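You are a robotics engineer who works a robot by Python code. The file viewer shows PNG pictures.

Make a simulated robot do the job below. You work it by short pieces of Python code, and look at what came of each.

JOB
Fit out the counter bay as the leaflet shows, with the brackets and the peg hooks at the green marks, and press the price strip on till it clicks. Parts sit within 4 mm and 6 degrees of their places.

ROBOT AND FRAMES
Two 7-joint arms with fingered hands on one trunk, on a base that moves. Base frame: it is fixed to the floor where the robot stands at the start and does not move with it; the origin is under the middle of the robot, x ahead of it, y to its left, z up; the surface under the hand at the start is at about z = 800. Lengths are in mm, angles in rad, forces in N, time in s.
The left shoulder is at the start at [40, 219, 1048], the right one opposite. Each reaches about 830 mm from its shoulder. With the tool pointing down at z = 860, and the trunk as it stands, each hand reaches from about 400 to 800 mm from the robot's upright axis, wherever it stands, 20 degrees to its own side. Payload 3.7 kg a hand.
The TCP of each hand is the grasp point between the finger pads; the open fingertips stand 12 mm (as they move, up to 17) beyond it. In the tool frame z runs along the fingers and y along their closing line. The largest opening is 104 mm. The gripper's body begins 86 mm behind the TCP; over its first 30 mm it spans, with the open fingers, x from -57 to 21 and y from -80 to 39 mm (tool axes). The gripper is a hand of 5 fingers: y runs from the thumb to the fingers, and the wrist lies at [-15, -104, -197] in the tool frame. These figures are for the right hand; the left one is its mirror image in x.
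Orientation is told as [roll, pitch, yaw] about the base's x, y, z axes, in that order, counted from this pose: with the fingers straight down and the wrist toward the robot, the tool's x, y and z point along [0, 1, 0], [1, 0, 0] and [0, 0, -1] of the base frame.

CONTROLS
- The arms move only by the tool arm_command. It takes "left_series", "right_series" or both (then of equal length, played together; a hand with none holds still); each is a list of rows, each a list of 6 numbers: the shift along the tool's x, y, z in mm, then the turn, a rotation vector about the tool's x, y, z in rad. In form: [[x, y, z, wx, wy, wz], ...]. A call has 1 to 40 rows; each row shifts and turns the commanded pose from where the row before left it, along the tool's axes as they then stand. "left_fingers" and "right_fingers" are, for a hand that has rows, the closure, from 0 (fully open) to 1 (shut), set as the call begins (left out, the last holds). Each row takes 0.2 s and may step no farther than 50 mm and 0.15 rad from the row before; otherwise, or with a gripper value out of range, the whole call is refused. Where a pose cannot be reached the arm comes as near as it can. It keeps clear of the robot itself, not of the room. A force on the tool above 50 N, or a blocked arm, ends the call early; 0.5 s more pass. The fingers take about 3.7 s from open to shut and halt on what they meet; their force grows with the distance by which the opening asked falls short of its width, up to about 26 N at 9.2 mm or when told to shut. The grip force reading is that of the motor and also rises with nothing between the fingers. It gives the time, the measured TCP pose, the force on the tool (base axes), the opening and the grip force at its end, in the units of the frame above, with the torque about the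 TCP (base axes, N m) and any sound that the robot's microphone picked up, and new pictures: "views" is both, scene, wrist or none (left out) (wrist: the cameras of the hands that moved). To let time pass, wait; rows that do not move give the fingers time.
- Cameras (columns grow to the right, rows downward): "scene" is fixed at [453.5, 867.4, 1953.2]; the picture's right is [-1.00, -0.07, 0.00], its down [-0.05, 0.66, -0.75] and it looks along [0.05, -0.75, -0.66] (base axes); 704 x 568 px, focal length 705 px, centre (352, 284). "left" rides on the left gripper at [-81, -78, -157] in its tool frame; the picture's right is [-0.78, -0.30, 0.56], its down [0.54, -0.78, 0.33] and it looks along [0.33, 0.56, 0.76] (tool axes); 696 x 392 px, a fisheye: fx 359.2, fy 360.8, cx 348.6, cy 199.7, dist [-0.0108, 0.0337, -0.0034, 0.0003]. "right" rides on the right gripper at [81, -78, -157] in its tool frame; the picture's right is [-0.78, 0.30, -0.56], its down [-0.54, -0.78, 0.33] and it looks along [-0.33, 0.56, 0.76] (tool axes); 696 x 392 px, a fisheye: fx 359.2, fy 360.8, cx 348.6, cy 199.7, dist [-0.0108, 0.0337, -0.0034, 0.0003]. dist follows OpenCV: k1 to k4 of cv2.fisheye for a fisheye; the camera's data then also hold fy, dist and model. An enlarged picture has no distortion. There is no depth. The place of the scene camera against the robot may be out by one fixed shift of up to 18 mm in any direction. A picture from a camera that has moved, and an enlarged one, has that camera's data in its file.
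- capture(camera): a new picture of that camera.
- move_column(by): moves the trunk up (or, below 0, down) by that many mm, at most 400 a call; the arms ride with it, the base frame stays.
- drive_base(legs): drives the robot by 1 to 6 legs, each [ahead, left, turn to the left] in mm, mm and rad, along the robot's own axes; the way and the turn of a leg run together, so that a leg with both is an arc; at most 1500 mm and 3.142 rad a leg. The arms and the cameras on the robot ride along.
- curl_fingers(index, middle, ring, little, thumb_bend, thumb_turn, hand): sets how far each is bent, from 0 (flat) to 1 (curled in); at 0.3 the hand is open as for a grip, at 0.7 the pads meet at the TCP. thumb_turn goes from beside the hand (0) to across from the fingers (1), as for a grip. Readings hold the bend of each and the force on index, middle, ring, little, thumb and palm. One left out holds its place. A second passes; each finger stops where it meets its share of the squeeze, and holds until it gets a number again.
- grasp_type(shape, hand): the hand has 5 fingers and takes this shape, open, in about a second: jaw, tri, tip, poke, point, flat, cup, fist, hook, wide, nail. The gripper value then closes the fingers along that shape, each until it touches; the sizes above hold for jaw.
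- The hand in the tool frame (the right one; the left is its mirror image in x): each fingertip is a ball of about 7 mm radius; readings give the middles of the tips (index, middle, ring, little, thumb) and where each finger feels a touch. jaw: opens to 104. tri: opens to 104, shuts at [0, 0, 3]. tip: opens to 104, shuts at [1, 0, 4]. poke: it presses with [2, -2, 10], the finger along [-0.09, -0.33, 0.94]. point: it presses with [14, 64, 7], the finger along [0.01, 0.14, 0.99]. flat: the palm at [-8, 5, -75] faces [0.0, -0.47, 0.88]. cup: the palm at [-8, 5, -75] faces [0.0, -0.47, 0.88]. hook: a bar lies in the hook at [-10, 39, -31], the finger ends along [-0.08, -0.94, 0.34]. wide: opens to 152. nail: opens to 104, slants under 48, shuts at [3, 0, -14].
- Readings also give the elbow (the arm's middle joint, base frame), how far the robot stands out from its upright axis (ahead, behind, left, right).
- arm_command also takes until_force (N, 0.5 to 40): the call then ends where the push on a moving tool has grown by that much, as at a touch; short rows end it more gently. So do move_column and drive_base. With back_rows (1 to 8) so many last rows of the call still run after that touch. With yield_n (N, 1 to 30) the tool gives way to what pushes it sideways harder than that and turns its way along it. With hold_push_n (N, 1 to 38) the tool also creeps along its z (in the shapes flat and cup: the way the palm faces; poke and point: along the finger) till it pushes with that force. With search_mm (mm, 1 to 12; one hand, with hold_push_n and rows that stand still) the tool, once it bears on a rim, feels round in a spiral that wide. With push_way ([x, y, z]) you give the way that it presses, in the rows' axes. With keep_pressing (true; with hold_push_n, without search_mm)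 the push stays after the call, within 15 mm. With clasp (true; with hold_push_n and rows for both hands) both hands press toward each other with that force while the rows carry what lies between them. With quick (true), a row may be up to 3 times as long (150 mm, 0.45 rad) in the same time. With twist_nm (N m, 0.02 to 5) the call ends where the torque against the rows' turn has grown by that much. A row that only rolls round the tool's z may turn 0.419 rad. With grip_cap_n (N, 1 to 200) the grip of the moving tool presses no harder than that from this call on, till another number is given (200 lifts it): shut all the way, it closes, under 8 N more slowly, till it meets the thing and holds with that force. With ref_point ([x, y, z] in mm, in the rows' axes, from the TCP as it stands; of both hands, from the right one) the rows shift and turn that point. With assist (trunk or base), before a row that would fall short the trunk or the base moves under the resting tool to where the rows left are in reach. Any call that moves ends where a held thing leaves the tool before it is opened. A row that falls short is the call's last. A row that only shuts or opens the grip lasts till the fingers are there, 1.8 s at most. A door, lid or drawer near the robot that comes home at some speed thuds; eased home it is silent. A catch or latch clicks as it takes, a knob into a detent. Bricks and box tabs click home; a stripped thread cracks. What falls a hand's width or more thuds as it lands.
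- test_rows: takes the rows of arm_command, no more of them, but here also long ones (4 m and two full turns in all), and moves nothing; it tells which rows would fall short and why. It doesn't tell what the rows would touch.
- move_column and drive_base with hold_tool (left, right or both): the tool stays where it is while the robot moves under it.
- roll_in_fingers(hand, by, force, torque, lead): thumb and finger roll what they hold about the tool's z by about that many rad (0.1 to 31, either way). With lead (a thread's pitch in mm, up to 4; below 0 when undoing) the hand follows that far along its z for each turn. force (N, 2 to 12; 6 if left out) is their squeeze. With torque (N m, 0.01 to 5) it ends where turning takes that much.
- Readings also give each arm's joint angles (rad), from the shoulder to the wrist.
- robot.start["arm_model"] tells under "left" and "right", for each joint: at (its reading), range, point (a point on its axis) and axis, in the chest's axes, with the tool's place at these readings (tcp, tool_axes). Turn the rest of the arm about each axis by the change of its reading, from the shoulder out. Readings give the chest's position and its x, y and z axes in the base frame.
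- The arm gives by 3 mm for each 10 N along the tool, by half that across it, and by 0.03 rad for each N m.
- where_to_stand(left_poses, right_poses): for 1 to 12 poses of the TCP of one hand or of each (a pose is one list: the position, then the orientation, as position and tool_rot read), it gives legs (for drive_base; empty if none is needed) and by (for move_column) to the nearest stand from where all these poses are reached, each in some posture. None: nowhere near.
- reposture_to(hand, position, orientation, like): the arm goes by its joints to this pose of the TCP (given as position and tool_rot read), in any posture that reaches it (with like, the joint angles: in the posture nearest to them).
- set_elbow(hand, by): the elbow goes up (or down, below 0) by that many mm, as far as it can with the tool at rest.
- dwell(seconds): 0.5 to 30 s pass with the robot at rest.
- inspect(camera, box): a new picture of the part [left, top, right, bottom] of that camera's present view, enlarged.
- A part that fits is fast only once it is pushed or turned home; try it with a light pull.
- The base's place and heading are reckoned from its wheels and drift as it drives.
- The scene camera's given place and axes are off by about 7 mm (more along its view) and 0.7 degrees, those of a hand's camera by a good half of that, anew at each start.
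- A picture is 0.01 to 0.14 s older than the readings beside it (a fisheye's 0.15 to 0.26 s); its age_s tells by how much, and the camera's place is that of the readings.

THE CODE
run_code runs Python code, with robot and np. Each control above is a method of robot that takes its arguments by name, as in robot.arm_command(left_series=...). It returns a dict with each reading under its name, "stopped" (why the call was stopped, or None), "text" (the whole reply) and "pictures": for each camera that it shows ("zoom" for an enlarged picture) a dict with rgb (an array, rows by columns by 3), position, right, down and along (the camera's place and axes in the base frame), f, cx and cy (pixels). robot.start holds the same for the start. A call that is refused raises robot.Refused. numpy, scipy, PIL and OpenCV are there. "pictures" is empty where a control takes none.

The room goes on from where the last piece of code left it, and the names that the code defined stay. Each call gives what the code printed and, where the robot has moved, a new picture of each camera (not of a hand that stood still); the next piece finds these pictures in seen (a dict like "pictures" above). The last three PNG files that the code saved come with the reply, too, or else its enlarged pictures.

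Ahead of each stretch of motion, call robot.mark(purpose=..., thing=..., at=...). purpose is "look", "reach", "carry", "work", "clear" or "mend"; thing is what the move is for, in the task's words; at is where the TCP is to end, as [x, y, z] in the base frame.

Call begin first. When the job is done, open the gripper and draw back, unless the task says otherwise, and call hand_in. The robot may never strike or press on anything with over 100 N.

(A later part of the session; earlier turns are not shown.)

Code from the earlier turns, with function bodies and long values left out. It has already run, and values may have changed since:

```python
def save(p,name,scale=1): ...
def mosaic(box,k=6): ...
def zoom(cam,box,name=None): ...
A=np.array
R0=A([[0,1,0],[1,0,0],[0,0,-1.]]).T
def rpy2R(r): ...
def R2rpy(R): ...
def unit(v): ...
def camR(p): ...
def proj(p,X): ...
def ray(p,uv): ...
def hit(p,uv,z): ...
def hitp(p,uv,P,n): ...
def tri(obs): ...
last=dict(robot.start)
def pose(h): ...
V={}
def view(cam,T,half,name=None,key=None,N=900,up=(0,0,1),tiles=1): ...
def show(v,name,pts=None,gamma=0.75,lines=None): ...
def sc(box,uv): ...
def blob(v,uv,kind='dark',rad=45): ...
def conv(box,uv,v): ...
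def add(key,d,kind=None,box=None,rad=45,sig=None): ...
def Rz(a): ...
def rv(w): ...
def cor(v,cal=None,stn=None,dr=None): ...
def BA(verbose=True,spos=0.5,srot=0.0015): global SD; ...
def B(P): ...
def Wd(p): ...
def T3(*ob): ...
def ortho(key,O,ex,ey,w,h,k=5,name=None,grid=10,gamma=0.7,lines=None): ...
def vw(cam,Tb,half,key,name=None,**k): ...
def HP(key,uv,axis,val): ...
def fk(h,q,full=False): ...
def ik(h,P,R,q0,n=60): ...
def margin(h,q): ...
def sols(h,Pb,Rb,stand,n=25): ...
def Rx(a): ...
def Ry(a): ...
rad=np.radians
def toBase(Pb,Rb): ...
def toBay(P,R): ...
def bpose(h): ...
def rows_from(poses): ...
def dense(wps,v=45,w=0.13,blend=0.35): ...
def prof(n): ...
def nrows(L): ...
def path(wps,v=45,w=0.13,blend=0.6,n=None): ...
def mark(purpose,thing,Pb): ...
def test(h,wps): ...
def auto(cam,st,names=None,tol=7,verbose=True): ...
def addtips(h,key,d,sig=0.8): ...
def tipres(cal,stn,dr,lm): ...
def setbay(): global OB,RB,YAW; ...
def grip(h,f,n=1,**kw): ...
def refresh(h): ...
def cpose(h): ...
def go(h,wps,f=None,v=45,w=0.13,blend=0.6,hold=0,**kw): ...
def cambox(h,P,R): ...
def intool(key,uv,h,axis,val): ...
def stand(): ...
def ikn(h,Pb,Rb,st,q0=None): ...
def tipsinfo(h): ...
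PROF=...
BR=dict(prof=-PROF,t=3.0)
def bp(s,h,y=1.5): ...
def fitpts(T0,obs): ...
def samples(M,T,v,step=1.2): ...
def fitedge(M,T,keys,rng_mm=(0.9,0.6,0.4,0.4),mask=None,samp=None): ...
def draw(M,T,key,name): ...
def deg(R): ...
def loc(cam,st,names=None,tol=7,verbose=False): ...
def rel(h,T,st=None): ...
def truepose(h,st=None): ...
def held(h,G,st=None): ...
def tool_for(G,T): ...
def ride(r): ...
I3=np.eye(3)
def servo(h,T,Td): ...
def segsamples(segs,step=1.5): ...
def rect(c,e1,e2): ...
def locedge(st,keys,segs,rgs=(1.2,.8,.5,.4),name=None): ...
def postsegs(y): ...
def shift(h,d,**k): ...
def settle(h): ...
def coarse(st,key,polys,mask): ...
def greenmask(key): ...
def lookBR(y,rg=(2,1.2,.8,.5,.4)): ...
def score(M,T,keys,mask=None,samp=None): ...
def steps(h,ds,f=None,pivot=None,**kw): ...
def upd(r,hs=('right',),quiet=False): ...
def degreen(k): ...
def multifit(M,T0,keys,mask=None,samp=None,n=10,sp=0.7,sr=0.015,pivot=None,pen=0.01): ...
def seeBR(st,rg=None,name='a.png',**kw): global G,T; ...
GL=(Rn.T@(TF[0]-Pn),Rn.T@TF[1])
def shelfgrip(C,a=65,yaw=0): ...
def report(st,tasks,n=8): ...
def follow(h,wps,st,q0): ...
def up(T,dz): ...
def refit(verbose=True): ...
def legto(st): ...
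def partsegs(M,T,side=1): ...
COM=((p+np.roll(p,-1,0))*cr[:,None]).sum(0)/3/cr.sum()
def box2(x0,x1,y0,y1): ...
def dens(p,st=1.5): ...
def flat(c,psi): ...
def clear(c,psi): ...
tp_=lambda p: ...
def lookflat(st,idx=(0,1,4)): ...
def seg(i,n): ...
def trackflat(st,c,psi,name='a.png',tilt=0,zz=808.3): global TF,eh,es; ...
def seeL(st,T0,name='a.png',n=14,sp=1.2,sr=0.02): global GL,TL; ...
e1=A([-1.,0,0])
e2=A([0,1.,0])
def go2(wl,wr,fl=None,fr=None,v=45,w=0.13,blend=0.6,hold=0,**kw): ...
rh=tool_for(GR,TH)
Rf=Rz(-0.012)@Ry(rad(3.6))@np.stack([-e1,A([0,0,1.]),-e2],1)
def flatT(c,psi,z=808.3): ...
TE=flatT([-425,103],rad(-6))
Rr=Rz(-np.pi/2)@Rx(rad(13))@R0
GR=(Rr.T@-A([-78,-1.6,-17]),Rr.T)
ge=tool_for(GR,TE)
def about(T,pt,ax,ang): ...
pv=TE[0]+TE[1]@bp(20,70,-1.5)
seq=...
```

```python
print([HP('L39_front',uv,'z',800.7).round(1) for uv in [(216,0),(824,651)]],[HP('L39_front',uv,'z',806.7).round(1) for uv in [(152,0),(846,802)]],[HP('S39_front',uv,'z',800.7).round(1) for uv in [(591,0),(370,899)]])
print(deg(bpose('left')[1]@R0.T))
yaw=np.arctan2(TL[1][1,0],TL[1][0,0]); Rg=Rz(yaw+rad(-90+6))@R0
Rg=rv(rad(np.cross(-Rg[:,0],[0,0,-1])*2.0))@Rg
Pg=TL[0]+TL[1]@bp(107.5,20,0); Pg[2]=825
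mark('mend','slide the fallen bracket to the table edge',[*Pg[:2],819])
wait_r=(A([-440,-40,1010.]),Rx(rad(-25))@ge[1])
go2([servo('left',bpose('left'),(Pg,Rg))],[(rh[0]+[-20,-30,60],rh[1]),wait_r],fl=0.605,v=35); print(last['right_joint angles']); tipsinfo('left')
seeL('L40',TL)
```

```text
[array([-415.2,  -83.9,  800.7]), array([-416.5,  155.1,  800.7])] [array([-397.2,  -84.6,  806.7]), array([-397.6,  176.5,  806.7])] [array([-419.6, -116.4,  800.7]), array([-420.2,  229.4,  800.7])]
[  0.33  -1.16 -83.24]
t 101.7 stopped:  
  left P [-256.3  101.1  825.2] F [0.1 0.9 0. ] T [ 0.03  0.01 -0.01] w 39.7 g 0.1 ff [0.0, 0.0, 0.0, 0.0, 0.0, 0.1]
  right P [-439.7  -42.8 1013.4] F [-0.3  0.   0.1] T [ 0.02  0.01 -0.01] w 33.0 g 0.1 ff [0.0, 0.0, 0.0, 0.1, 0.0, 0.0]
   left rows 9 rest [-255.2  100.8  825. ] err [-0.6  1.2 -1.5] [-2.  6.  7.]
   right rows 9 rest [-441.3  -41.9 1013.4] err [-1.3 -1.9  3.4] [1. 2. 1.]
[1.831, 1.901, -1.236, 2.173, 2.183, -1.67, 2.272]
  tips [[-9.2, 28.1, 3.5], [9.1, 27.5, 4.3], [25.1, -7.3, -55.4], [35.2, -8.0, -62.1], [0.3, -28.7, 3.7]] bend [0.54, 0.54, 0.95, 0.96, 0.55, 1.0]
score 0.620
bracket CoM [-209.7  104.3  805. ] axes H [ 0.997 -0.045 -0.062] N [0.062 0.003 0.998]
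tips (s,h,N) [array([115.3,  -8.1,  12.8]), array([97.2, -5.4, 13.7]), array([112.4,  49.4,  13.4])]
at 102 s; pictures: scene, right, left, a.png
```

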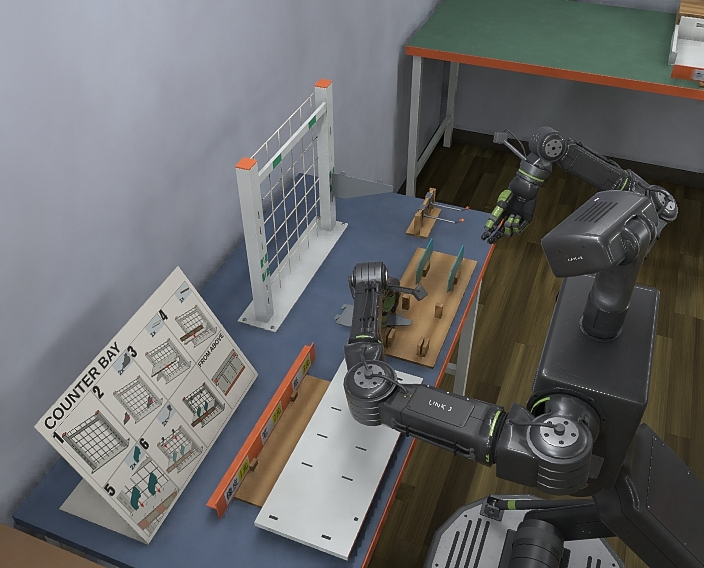

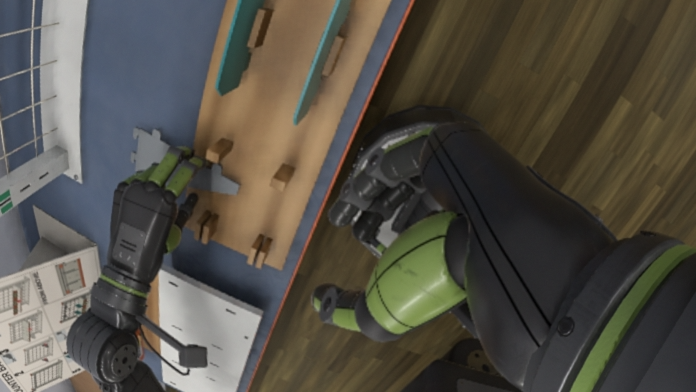

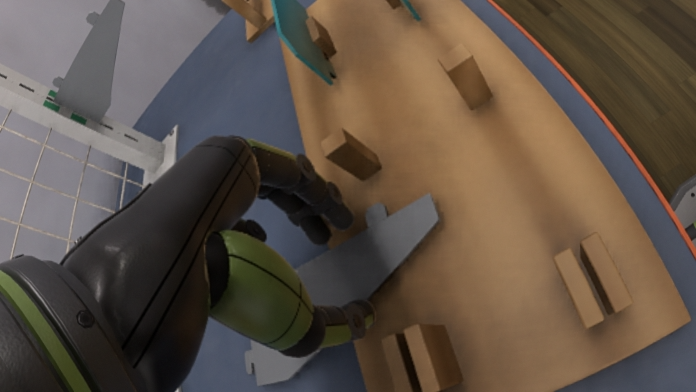

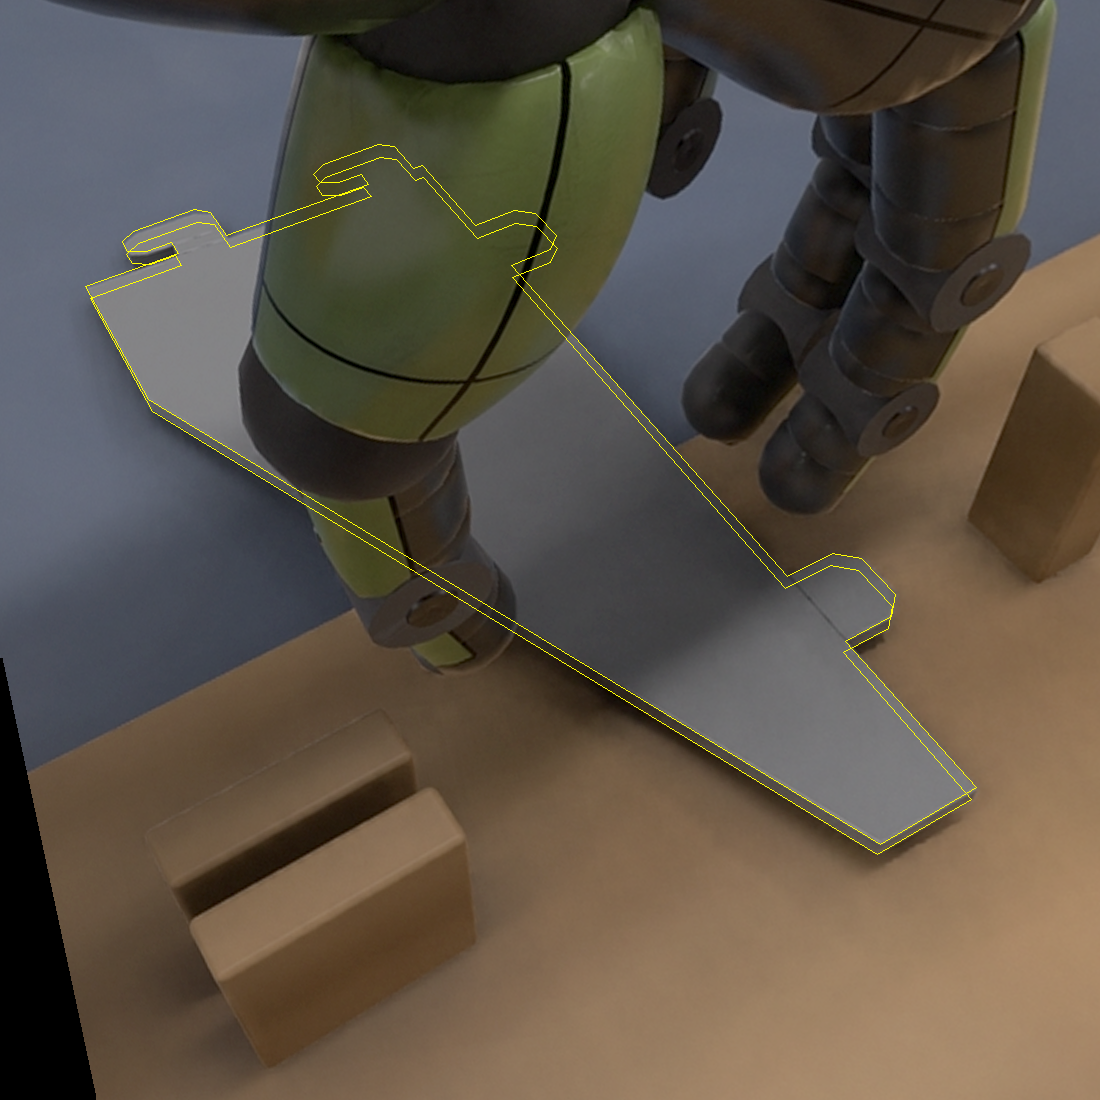

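```python
steps('left',[[0,-1,-3],[0,-0.7,-2.5]]+[[0,0,0]]*2,hold_push_n=2)
steps('left',[[0,0,0]]+[[-3,0,0],[-6,0,0]]+[[-9,0,0]]*4+[[-5,0,0],[0,0,0],[0,0,0]],f=0.665,hold_push_n=2); tipsinfo('left')
seeL('L41',flatT([-258,104],rad(-3)),n=30,sp=2.5,sr=0.03)
```

```text
t 102.6 stopped:  {'left_touch': [[-12.3, 28.9, 11.8], None, None, None, [-4.3, -32.4, 11.9]]}
  left P [-257.2   99.3  819.4] F [0.4 0.1 2.7] T [0.03 0.01 0.  ] w 40.2 g 0.1 ff [1.3, 0.1, 0.0, 0.0, 2.2, 0.0]
  rest [-256.6   98.9  819. ] cmd [-256.6   98.9  819. ]
t 104.7 stopped: stopped in row 7 (left hand): the held thing left the tool; the commanded pose is now the measured one {'left_touch': [None, [5.8, 53.4, -24.7], None, None, None]}
  left P [-286.3  102.   819.4] F [0.4 3.3 0.6] T [-0.13  0.01  0.07] w 35.6 g 0.1 ff [0.0, 4.4, 0.0, 0.0, 0.2, 0.1]
  rest [-285.1  101.6  820.9] cmd [-285.1   98.9  819. ]
  tips [[-8.8, 24.7, 3.2], [9.4, 23.7, 4.0], [25.1, -7.3, -55.4], [35.2, -8.0, -62.1], [-0.3, -26.0, 3.1]] bend [0.56, 0.58, 0.95, 0.96, 0.57, 1.0]
score 0.208
bracket CoM [-259.8  104.   805. ] axes H [ 1.    -0.025  0.011] N [-0.008  0.102  0.995]
tips (s,h,N) [array([94.7, -3.2,  9.9]), array([76.6, -0.5,  9.8]), array([91.1, 47.8, 15.1])]
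at 105 s; pictures: scene, left, a.png
```

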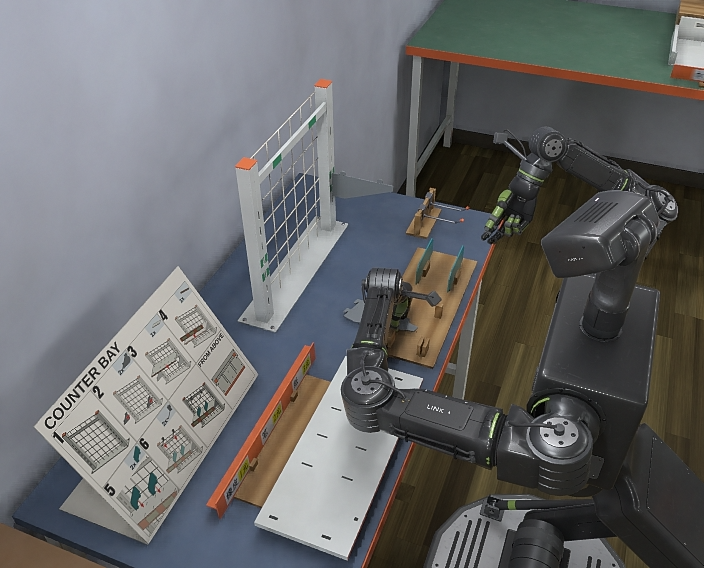

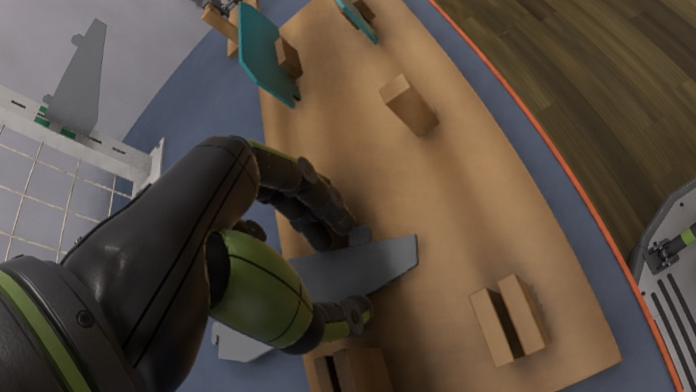

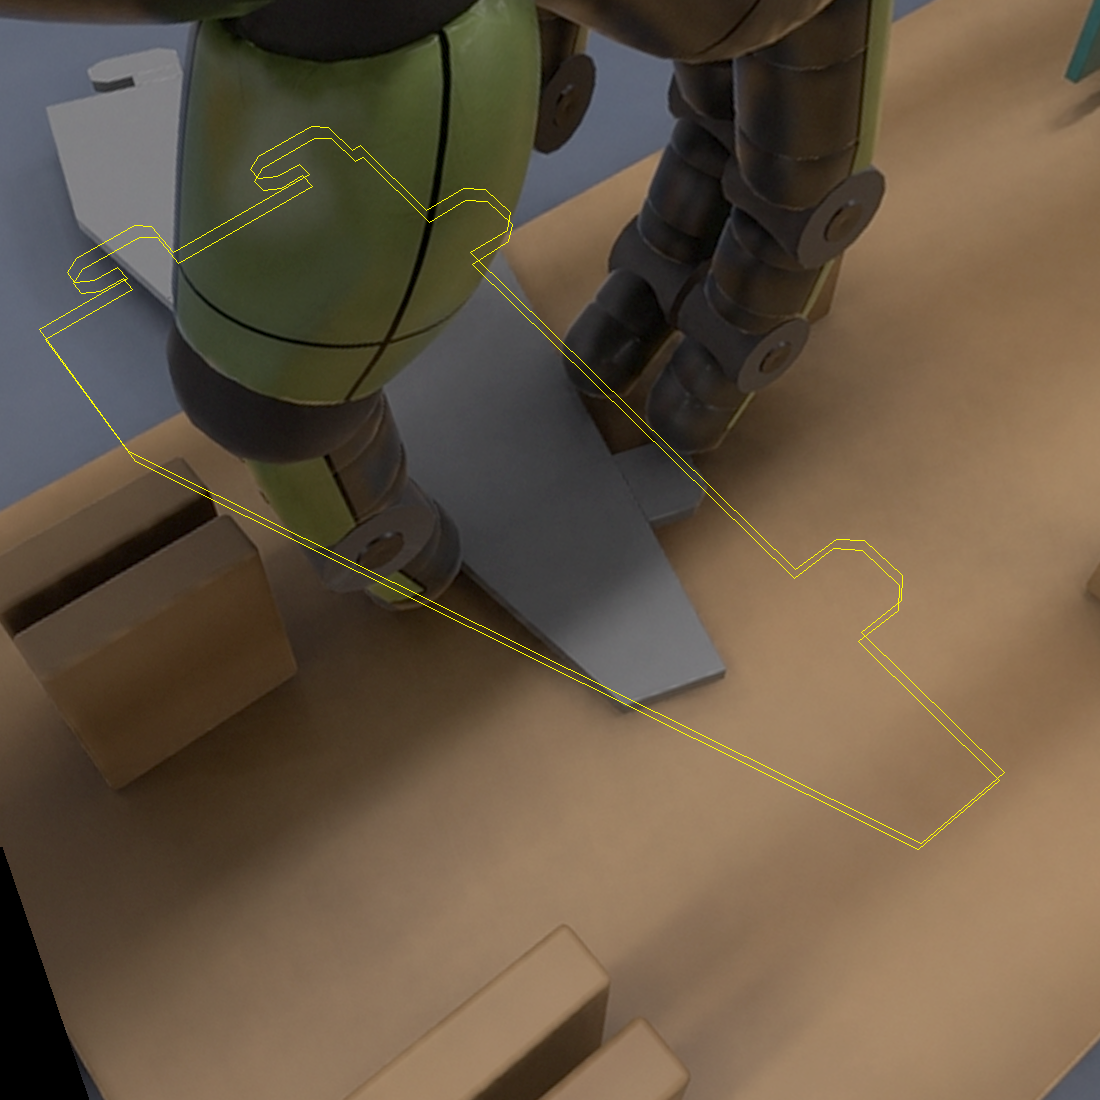

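```python
import inspect as _i
print(bpose('left'),bpose('right'))
print(list(V.keys())[-30:])
r=robot.capture(camera='scene'); 
from PIL import Image
Image.fromarray(r['pictures']['scene']['rgb']).save('a.png')
r=robot.capture(camera='left'); Image.fromarray(r['pictures']['left']['rgb']).save('b.png')
r=robot.capture(camera='right'); Image.fromarray(r['pictures']['right']['rgb']).save('c.png')
print(r['text'])
```

```text
(array([-285.117,  101.56 ,  820.862]), array([[ 0.997,  0.07 ,  0.031],
       [ 0.071, -0.997, -0.006],
       [ 0.03 ,  0.008, -1.   ]])) (array([-439.668,  -42.543, 1013.494]), array([[ 0.946, -0.003,  0.324],
       [-0.294, -0.421,  0.858],
       [ 0.134, -0.907, -0.399]]))
['L24_br', 'L24R_x', 'L25_br', 'L25R_x', 'L26_br', 'R26_br', 'L27_br', 'L27R_x', 'L28_br', 'L28R_x', 'L29_br', 'L29R_br', 'L30_br', 'L30R_br', 'L31_br', 'L31R_br', 'L32_br', 'L33_br', 'L34_br', 'R34_br', 'L35_br', 'R35_br', 'L36_br', 'L37_br', 'L38_br', 'L39_br', 'L39_front', 'S39_front', 'L40_br', 'L41_br']
taken
at 105 s; pictures: a.png, b.png, c.png
```

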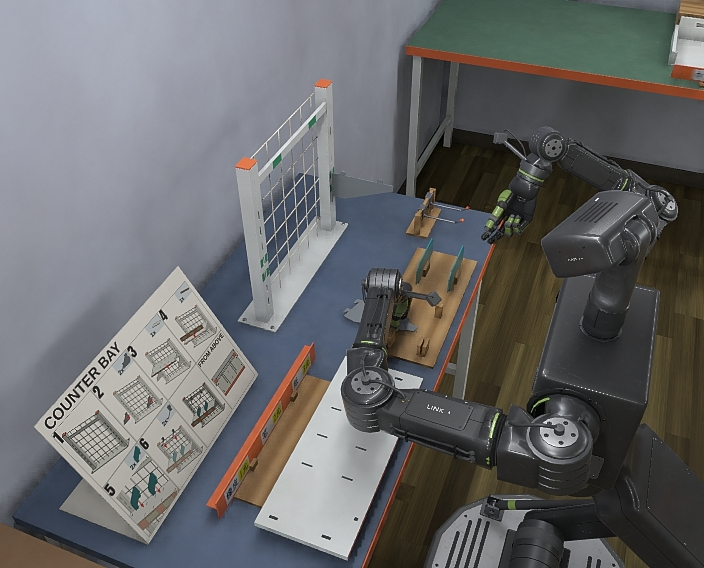

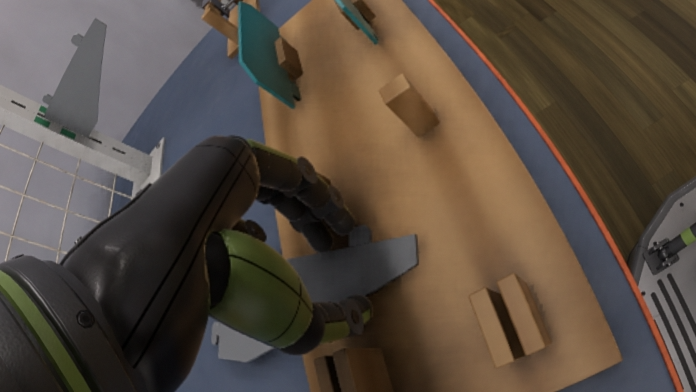

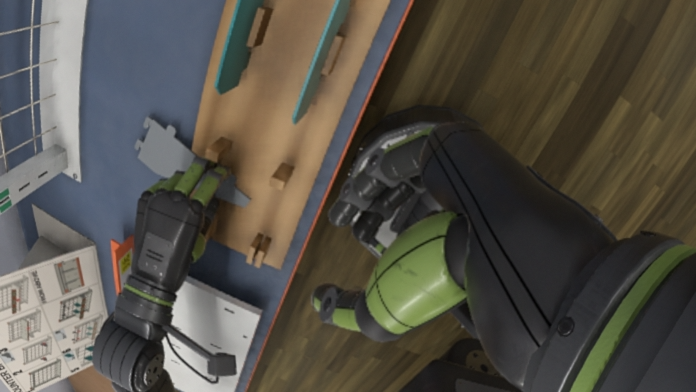

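```python
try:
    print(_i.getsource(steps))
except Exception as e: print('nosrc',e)
import dis
print(PROF, COM, BR.keys())
print(bp(165,0),bp(0,70), bp(35,70))
print(flatT([-232,95],rad(-20)))
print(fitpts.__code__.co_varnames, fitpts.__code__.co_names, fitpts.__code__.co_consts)
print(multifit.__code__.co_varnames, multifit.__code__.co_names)
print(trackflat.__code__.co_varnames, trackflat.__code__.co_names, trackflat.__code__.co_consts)
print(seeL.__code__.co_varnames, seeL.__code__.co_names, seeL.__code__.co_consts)
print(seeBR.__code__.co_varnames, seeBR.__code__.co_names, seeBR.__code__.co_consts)
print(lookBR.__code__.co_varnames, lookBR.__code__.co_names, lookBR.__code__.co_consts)
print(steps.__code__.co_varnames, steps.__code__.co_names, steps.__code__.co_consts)
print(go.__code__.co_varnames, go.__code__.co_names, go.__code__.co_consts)
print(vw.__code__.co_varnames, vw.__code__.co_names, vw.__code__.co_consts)
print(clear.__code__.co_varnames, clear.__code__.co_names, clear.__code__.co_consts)
print(GR,TE,ge,rh,wait_r)
```

```text
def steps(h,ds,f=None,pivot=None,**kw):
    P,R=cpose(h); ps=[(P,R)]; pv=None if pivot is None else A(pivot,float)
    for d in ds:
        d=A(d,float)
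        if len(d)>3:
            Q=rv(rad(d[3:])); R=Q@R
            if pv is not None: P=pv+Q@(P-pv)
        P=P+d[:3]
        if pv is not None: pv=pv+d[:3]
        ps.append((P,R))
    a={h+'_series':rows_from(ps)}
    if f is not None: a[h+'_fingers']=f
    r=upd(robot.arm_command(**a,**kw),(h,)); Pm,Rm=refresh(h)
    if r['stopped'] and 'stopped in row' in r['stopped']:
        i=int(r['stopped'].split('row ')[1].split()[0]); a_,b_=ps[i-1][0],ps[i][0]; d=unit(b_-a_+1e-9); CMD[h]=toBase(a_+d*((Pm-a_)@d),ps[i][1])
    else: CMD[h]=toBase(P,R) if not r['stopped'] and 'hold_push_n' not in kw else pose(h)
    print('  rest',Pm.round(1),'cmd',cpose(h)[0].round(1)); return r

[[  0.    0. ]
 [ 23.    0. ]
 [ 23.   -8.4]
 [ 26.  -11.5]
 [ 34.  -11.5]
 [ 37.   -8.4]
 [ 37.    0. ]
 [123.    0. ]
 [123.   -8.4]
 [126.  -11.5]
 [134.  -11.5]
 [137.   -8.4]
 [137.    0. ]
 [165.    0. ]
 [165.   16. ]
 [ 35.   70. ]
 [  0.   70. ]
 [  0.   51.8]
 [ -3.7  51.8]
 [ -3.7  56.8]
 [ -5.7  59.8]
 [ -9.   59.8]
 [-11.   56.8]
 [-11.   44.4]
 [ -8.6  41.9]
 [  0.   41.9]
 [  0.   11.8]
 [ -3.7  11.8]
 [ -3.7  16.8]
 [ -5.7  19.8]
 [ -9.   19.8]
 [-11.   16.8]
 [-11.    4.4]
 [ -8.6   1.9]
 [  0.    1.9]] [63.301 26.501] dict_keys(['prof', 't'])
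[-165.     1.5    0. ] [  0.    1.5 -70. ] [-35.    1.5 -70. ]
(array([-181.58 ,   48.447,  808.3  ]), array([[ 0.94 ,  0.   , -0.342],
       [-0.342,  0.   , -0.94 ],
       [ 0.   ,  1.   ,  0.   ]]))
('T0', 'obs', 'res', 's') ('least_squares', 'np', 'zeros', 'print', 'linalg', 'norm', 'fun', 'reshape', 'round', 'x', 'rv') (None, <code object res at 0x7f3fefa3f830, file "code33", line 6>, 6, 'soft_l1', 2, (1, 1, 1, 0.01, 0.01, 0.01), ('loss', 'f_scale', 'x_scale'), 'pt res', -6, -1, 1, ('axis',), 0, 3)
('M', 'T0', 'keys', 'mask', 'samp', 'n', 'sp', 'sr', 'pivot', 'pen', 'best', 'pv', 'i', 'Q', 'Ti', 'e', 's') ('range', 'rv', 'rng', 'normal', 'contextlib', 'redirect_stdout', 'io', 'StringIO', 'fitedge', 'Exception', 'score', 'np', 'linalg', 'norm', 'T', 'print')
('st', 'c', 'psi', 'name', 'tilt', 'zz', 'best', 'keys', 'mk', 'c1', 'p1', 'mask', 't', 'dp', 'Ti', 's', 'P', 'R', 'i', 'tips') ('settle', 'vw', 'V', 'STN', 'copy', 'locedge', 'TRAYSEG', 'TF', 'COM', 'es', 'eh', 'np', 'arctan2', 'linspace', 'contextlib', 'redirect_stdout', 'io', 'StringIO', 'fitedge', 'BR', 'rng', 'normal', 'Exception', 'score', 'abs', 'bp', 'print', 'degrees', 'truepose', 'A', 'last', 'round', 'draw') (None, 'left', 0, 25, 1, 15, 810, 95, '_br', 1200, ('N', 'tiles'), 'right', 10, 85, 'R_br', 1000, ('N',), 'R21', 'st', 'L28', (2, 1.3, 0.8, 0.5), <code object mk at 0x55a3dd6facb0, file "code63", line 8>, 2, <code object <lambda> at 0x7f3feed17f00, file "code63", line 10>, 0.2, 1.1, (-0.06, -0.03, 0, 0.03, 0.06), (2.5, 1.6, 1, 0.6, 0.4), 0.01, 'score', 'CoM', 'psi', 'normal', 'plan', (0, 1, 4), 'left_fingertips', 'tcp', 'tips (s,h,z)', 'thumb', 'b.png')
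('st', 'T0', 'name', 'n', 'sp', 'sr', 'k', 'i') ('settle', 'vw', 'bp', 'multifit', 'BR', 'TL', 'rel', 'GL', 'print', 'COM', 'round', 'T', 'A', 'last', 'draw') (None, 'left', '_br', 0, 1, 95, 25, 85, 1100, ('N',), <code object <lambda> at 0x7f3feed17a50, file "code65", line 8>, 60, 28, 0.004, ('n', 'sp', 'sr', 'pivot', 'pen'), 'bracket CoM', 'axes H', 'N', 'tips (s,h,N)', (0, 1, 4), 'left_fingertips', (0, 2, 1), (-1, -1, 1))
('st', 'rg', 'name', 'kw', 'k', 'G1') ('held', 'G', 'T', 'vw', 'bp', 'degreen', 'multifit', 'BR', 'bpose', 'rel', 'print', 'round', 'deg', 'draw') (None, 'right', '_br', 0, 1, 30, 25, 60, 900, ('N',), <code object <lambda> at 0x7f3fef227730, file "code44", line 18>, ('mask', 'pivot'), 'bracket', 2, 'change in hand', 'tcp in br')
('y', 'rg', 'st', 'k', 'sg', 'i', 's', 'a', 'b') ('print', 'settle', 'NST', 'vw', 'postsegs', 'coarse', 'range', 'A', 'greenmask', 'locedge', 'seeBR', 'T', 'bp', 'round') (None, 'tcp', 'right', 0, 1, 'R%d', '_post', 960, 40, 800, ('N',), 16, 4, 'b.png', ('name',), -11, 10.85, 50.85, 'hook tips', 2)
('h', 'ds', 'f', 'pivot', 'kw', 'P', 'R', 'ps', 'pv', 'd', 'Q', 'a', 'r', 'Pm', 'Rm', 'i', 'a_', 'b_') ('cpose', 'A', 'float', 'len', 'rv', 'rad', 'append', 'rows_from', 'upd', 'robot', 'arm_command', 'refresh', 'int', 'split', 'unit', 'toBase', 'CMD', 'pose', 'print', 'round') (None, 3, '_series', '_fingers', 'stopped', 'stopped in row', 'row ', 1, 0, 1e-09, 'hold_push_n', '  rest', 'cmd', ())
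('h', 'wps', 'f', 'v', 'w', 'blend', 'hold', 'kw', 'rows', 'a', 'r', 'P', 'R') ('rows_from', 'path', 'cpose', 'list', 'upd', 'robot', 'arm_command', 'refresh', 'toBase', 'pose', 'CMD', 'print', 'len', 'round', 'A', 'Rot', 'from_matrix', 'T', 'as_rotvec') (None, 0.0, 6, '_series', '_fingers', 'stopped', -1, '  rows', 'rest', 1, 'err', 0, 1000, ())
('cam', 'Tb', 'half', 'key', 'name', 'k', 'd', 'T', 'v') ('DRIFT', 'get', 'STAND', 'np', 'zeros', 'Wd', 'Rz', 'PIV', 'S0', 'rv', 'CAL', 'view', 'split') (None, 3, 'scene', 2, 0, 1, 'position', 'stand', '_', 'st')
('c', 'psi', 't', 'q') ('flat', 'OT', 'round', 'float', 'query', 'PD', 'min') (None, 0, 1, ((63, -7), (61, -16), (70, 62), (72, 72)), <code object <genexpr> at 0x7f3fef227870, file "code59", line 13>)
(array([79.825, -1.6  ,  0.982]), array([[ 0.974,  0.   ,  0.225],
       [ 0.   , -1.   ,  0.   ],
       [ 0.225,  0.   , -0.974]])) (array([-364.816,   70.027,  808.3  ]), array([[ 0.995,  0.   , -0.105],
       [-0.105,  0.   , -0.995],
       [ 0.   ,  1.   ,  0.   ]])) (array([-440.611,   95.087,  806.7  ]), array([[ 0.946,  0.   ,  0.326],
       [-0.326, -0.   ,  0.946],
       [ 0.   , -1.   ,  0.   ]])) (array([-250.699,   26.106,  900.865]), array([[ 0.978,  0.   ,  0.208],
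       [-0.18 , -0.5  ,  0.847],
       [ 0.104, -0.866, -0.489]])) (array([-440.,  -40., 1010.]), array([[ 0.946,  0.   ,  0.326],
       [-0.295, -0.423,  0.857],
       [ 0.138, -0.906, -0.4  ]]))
at 105 s; pictures: none, as the robot has not moved
```

```python
T0=flatT([-232,95],rad(-20))
obs=[('L41_br',bp(165,0),(724,670)),('L41_br',bp(165,16),(623,706)),('L41_br',bp(137,0),(648,521)),('L41_br',bp(123,0),(613,454)),('L41_br',bp(35,70),(77,217)),('L41_br',bp(0,70),(47,106))]
T1=fitpts(T0,obs)
print(T1, T1[0]+T1[1]@bp(*COM,0))
vw('right',[-240,95,808],110,'R42_br',None,N=1100)
vw('scene',[-240,95,808],130,'S42_br',None,N=1000)
draw(BR,T1,'L41_br','a.png'); draw(BR,T1,'R42_br','b.png'); draw(BR,T1,'S42_br','c.png')
```

```text
pt res [2.3 0.5 1.  1.4 0.3 0.4]
(array([-169.897,   51.668,  809.76 ]), array([[ 0.954,  0.007, -0.3  ],
       [-0.3  ,  0.008, -0.954],
       [-0.004,  1.   ,  0.01 ]])) [-222.328   95.944  809.734]
at 105 s; pictures: a.png, b.png, c.png
```

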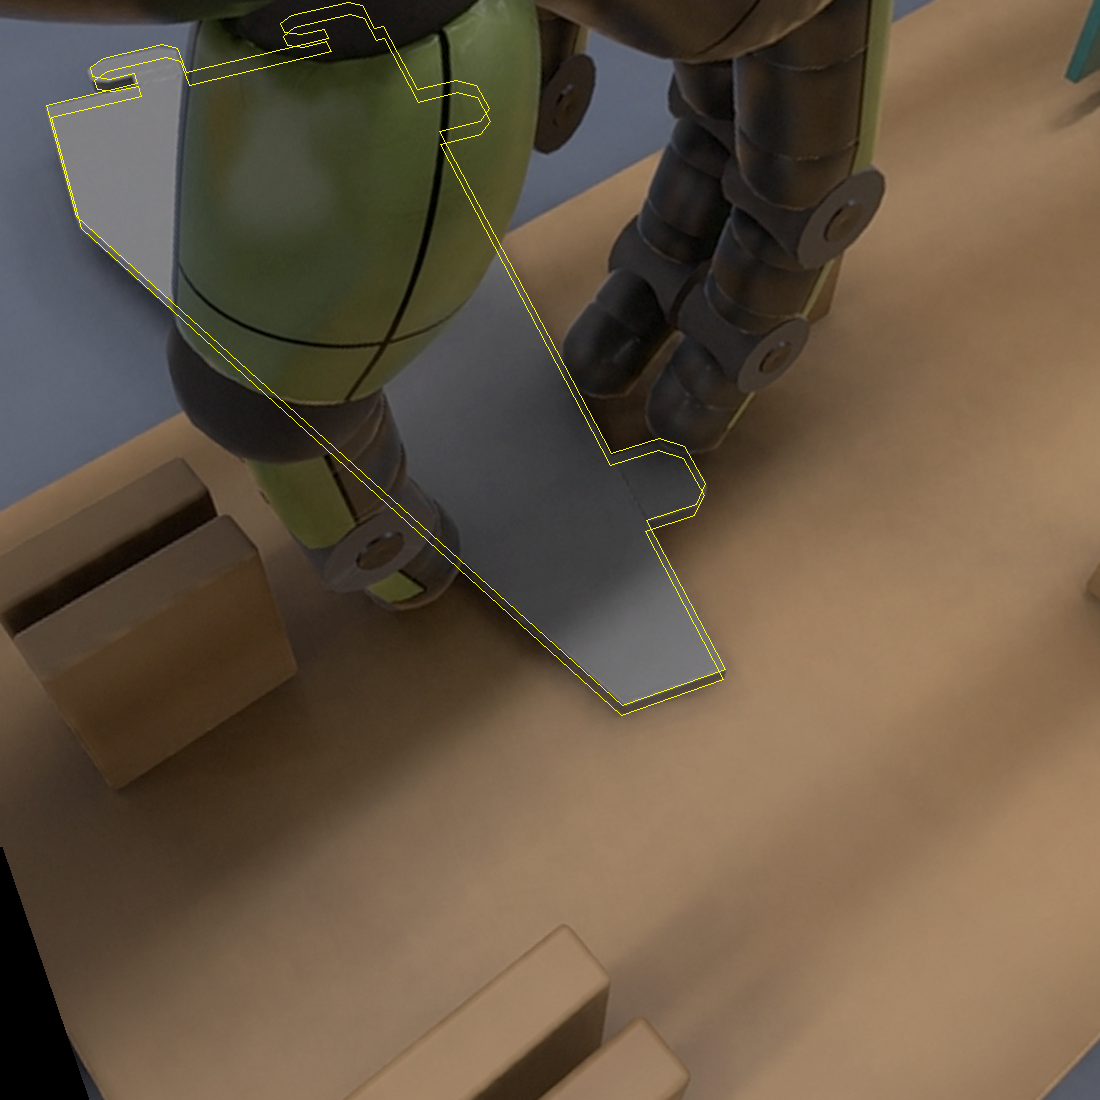

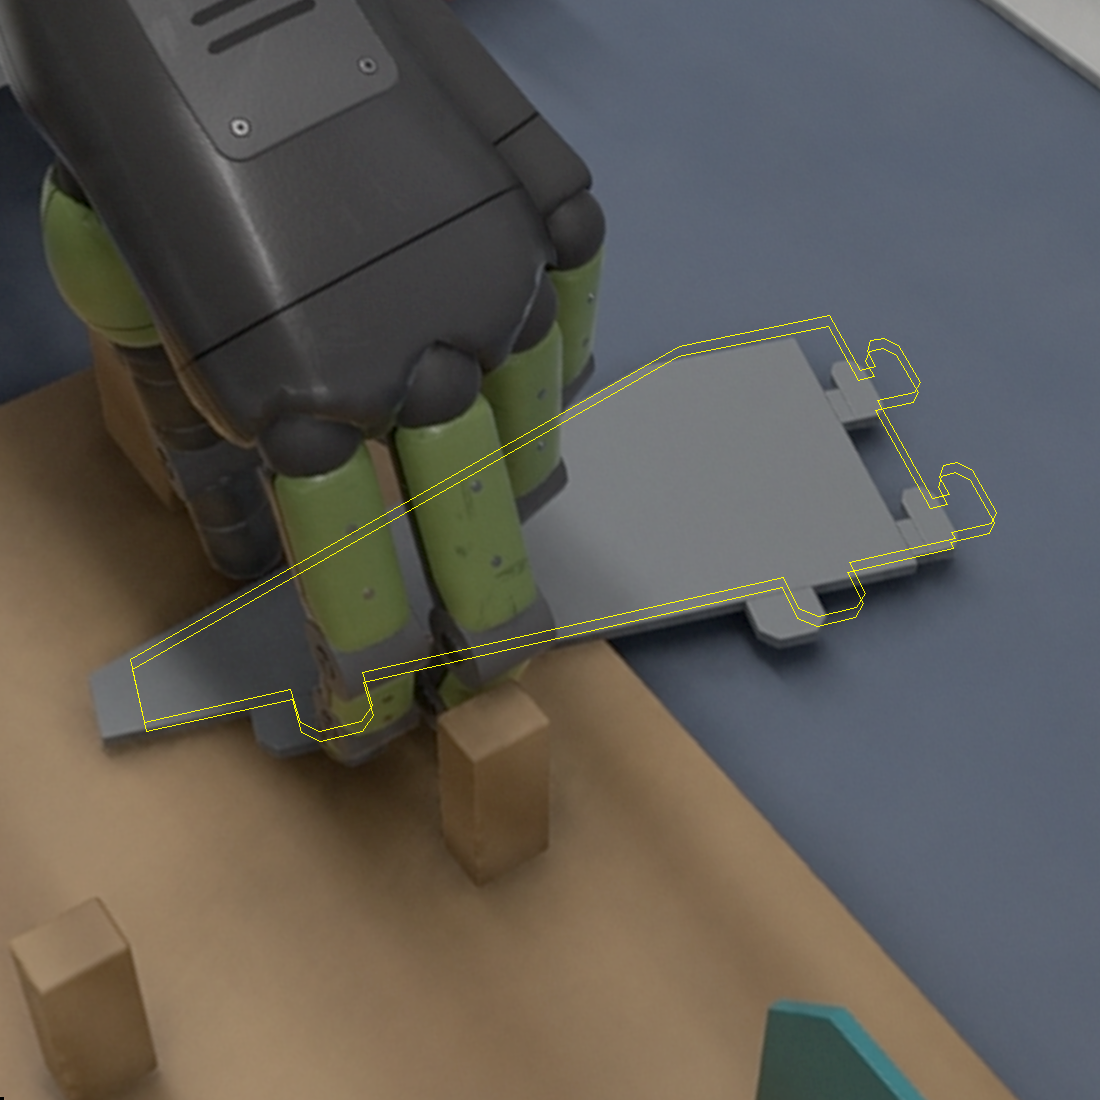

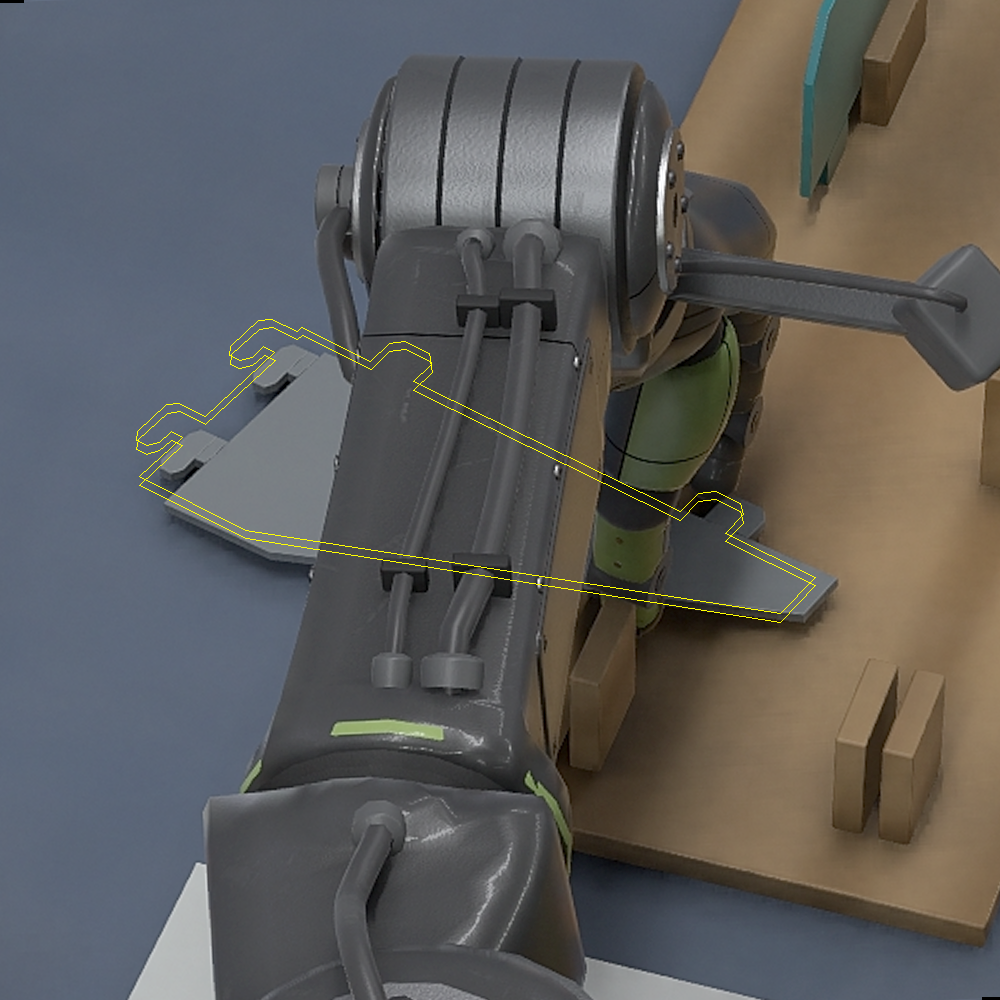

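```python
settle('left'); settle('right')
vw('left',[-260,100,808],95,'L42_br',None,N=1100)
vw('right',[-240,95,808],110,'R42_br',None,N=1100)
obs=[('R42_br',bp(165,0),(104,738)),('R42_br',bp(165,16),(90,677)),('R42_br',bp(0,70),(793,338)),('R42_br',bp(0,0),(915,563)),('S42_br',bp(165,0),(838,580)),('S42_br',bp(165,16),(803,616)),('S42_br',bp(0,70),(165,504)),('S42_br',bp(35,70),(272,553))]
T1=fitpts(T1,obs)
T1=fitedge(BR,T1,['R42_br','S42_br'],(1.2,.8,.5,.4))
print(T1, T1[0]+T1[1]@bp(*COM,0))
draw(BR,T1,'L42_br','a.png'); draw(BR,T1,'R42_br','b.png'); draw(BR,T1,'S42_br','c.png')
print(bpose('left'),cpose('left'), V['L41_br']['position'],V['L42_br']['position'])
tipsinfo('left')
```

```text
pt res [4.  4.6 2.1 2.8 7.1 8.  0.6 1.4]
edge fit n [300, 282] median |r| mm 0.136
(array([-176.627,   54.079,  804.573]), array([[ 0.958,  0.042, -0.285],
       [-0.285, -0.013, -0.959],
       [-0.044,  0.999, -0.001]])) [-229.689   97.507  807.371]
(array([-285.117,  101.56 ,  820.862]), array([[ 0.997,  0.07 ,  0.031],
       [ 0.071, -0.997, -0.006],
       [ 0.03 ,  0.008, -1.   ]])) (array([-285.117,   98.889,  818.995]), array([[ 0.997,  0.067,  0.031],
       [ 0.067, -0.998, -0.001],
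       [ 0.031,  0.003, -1.   ]])) [ 371.1 -216.8  975.3] [ 371.1 -216.8  975.3]
  tips [[-8.8, 24.7, 3.2], [9.4, 23.7, 4.0], [25.1, -7.3, -55.4], [35.2, -8.0, -62.1], [-0.3, -26.0, 3.1]] bend [0.56, 0.58, 0.95, 0.96, 0.57, 1.0]
at 105 s; pictures: a.png, b.png, c.png
```

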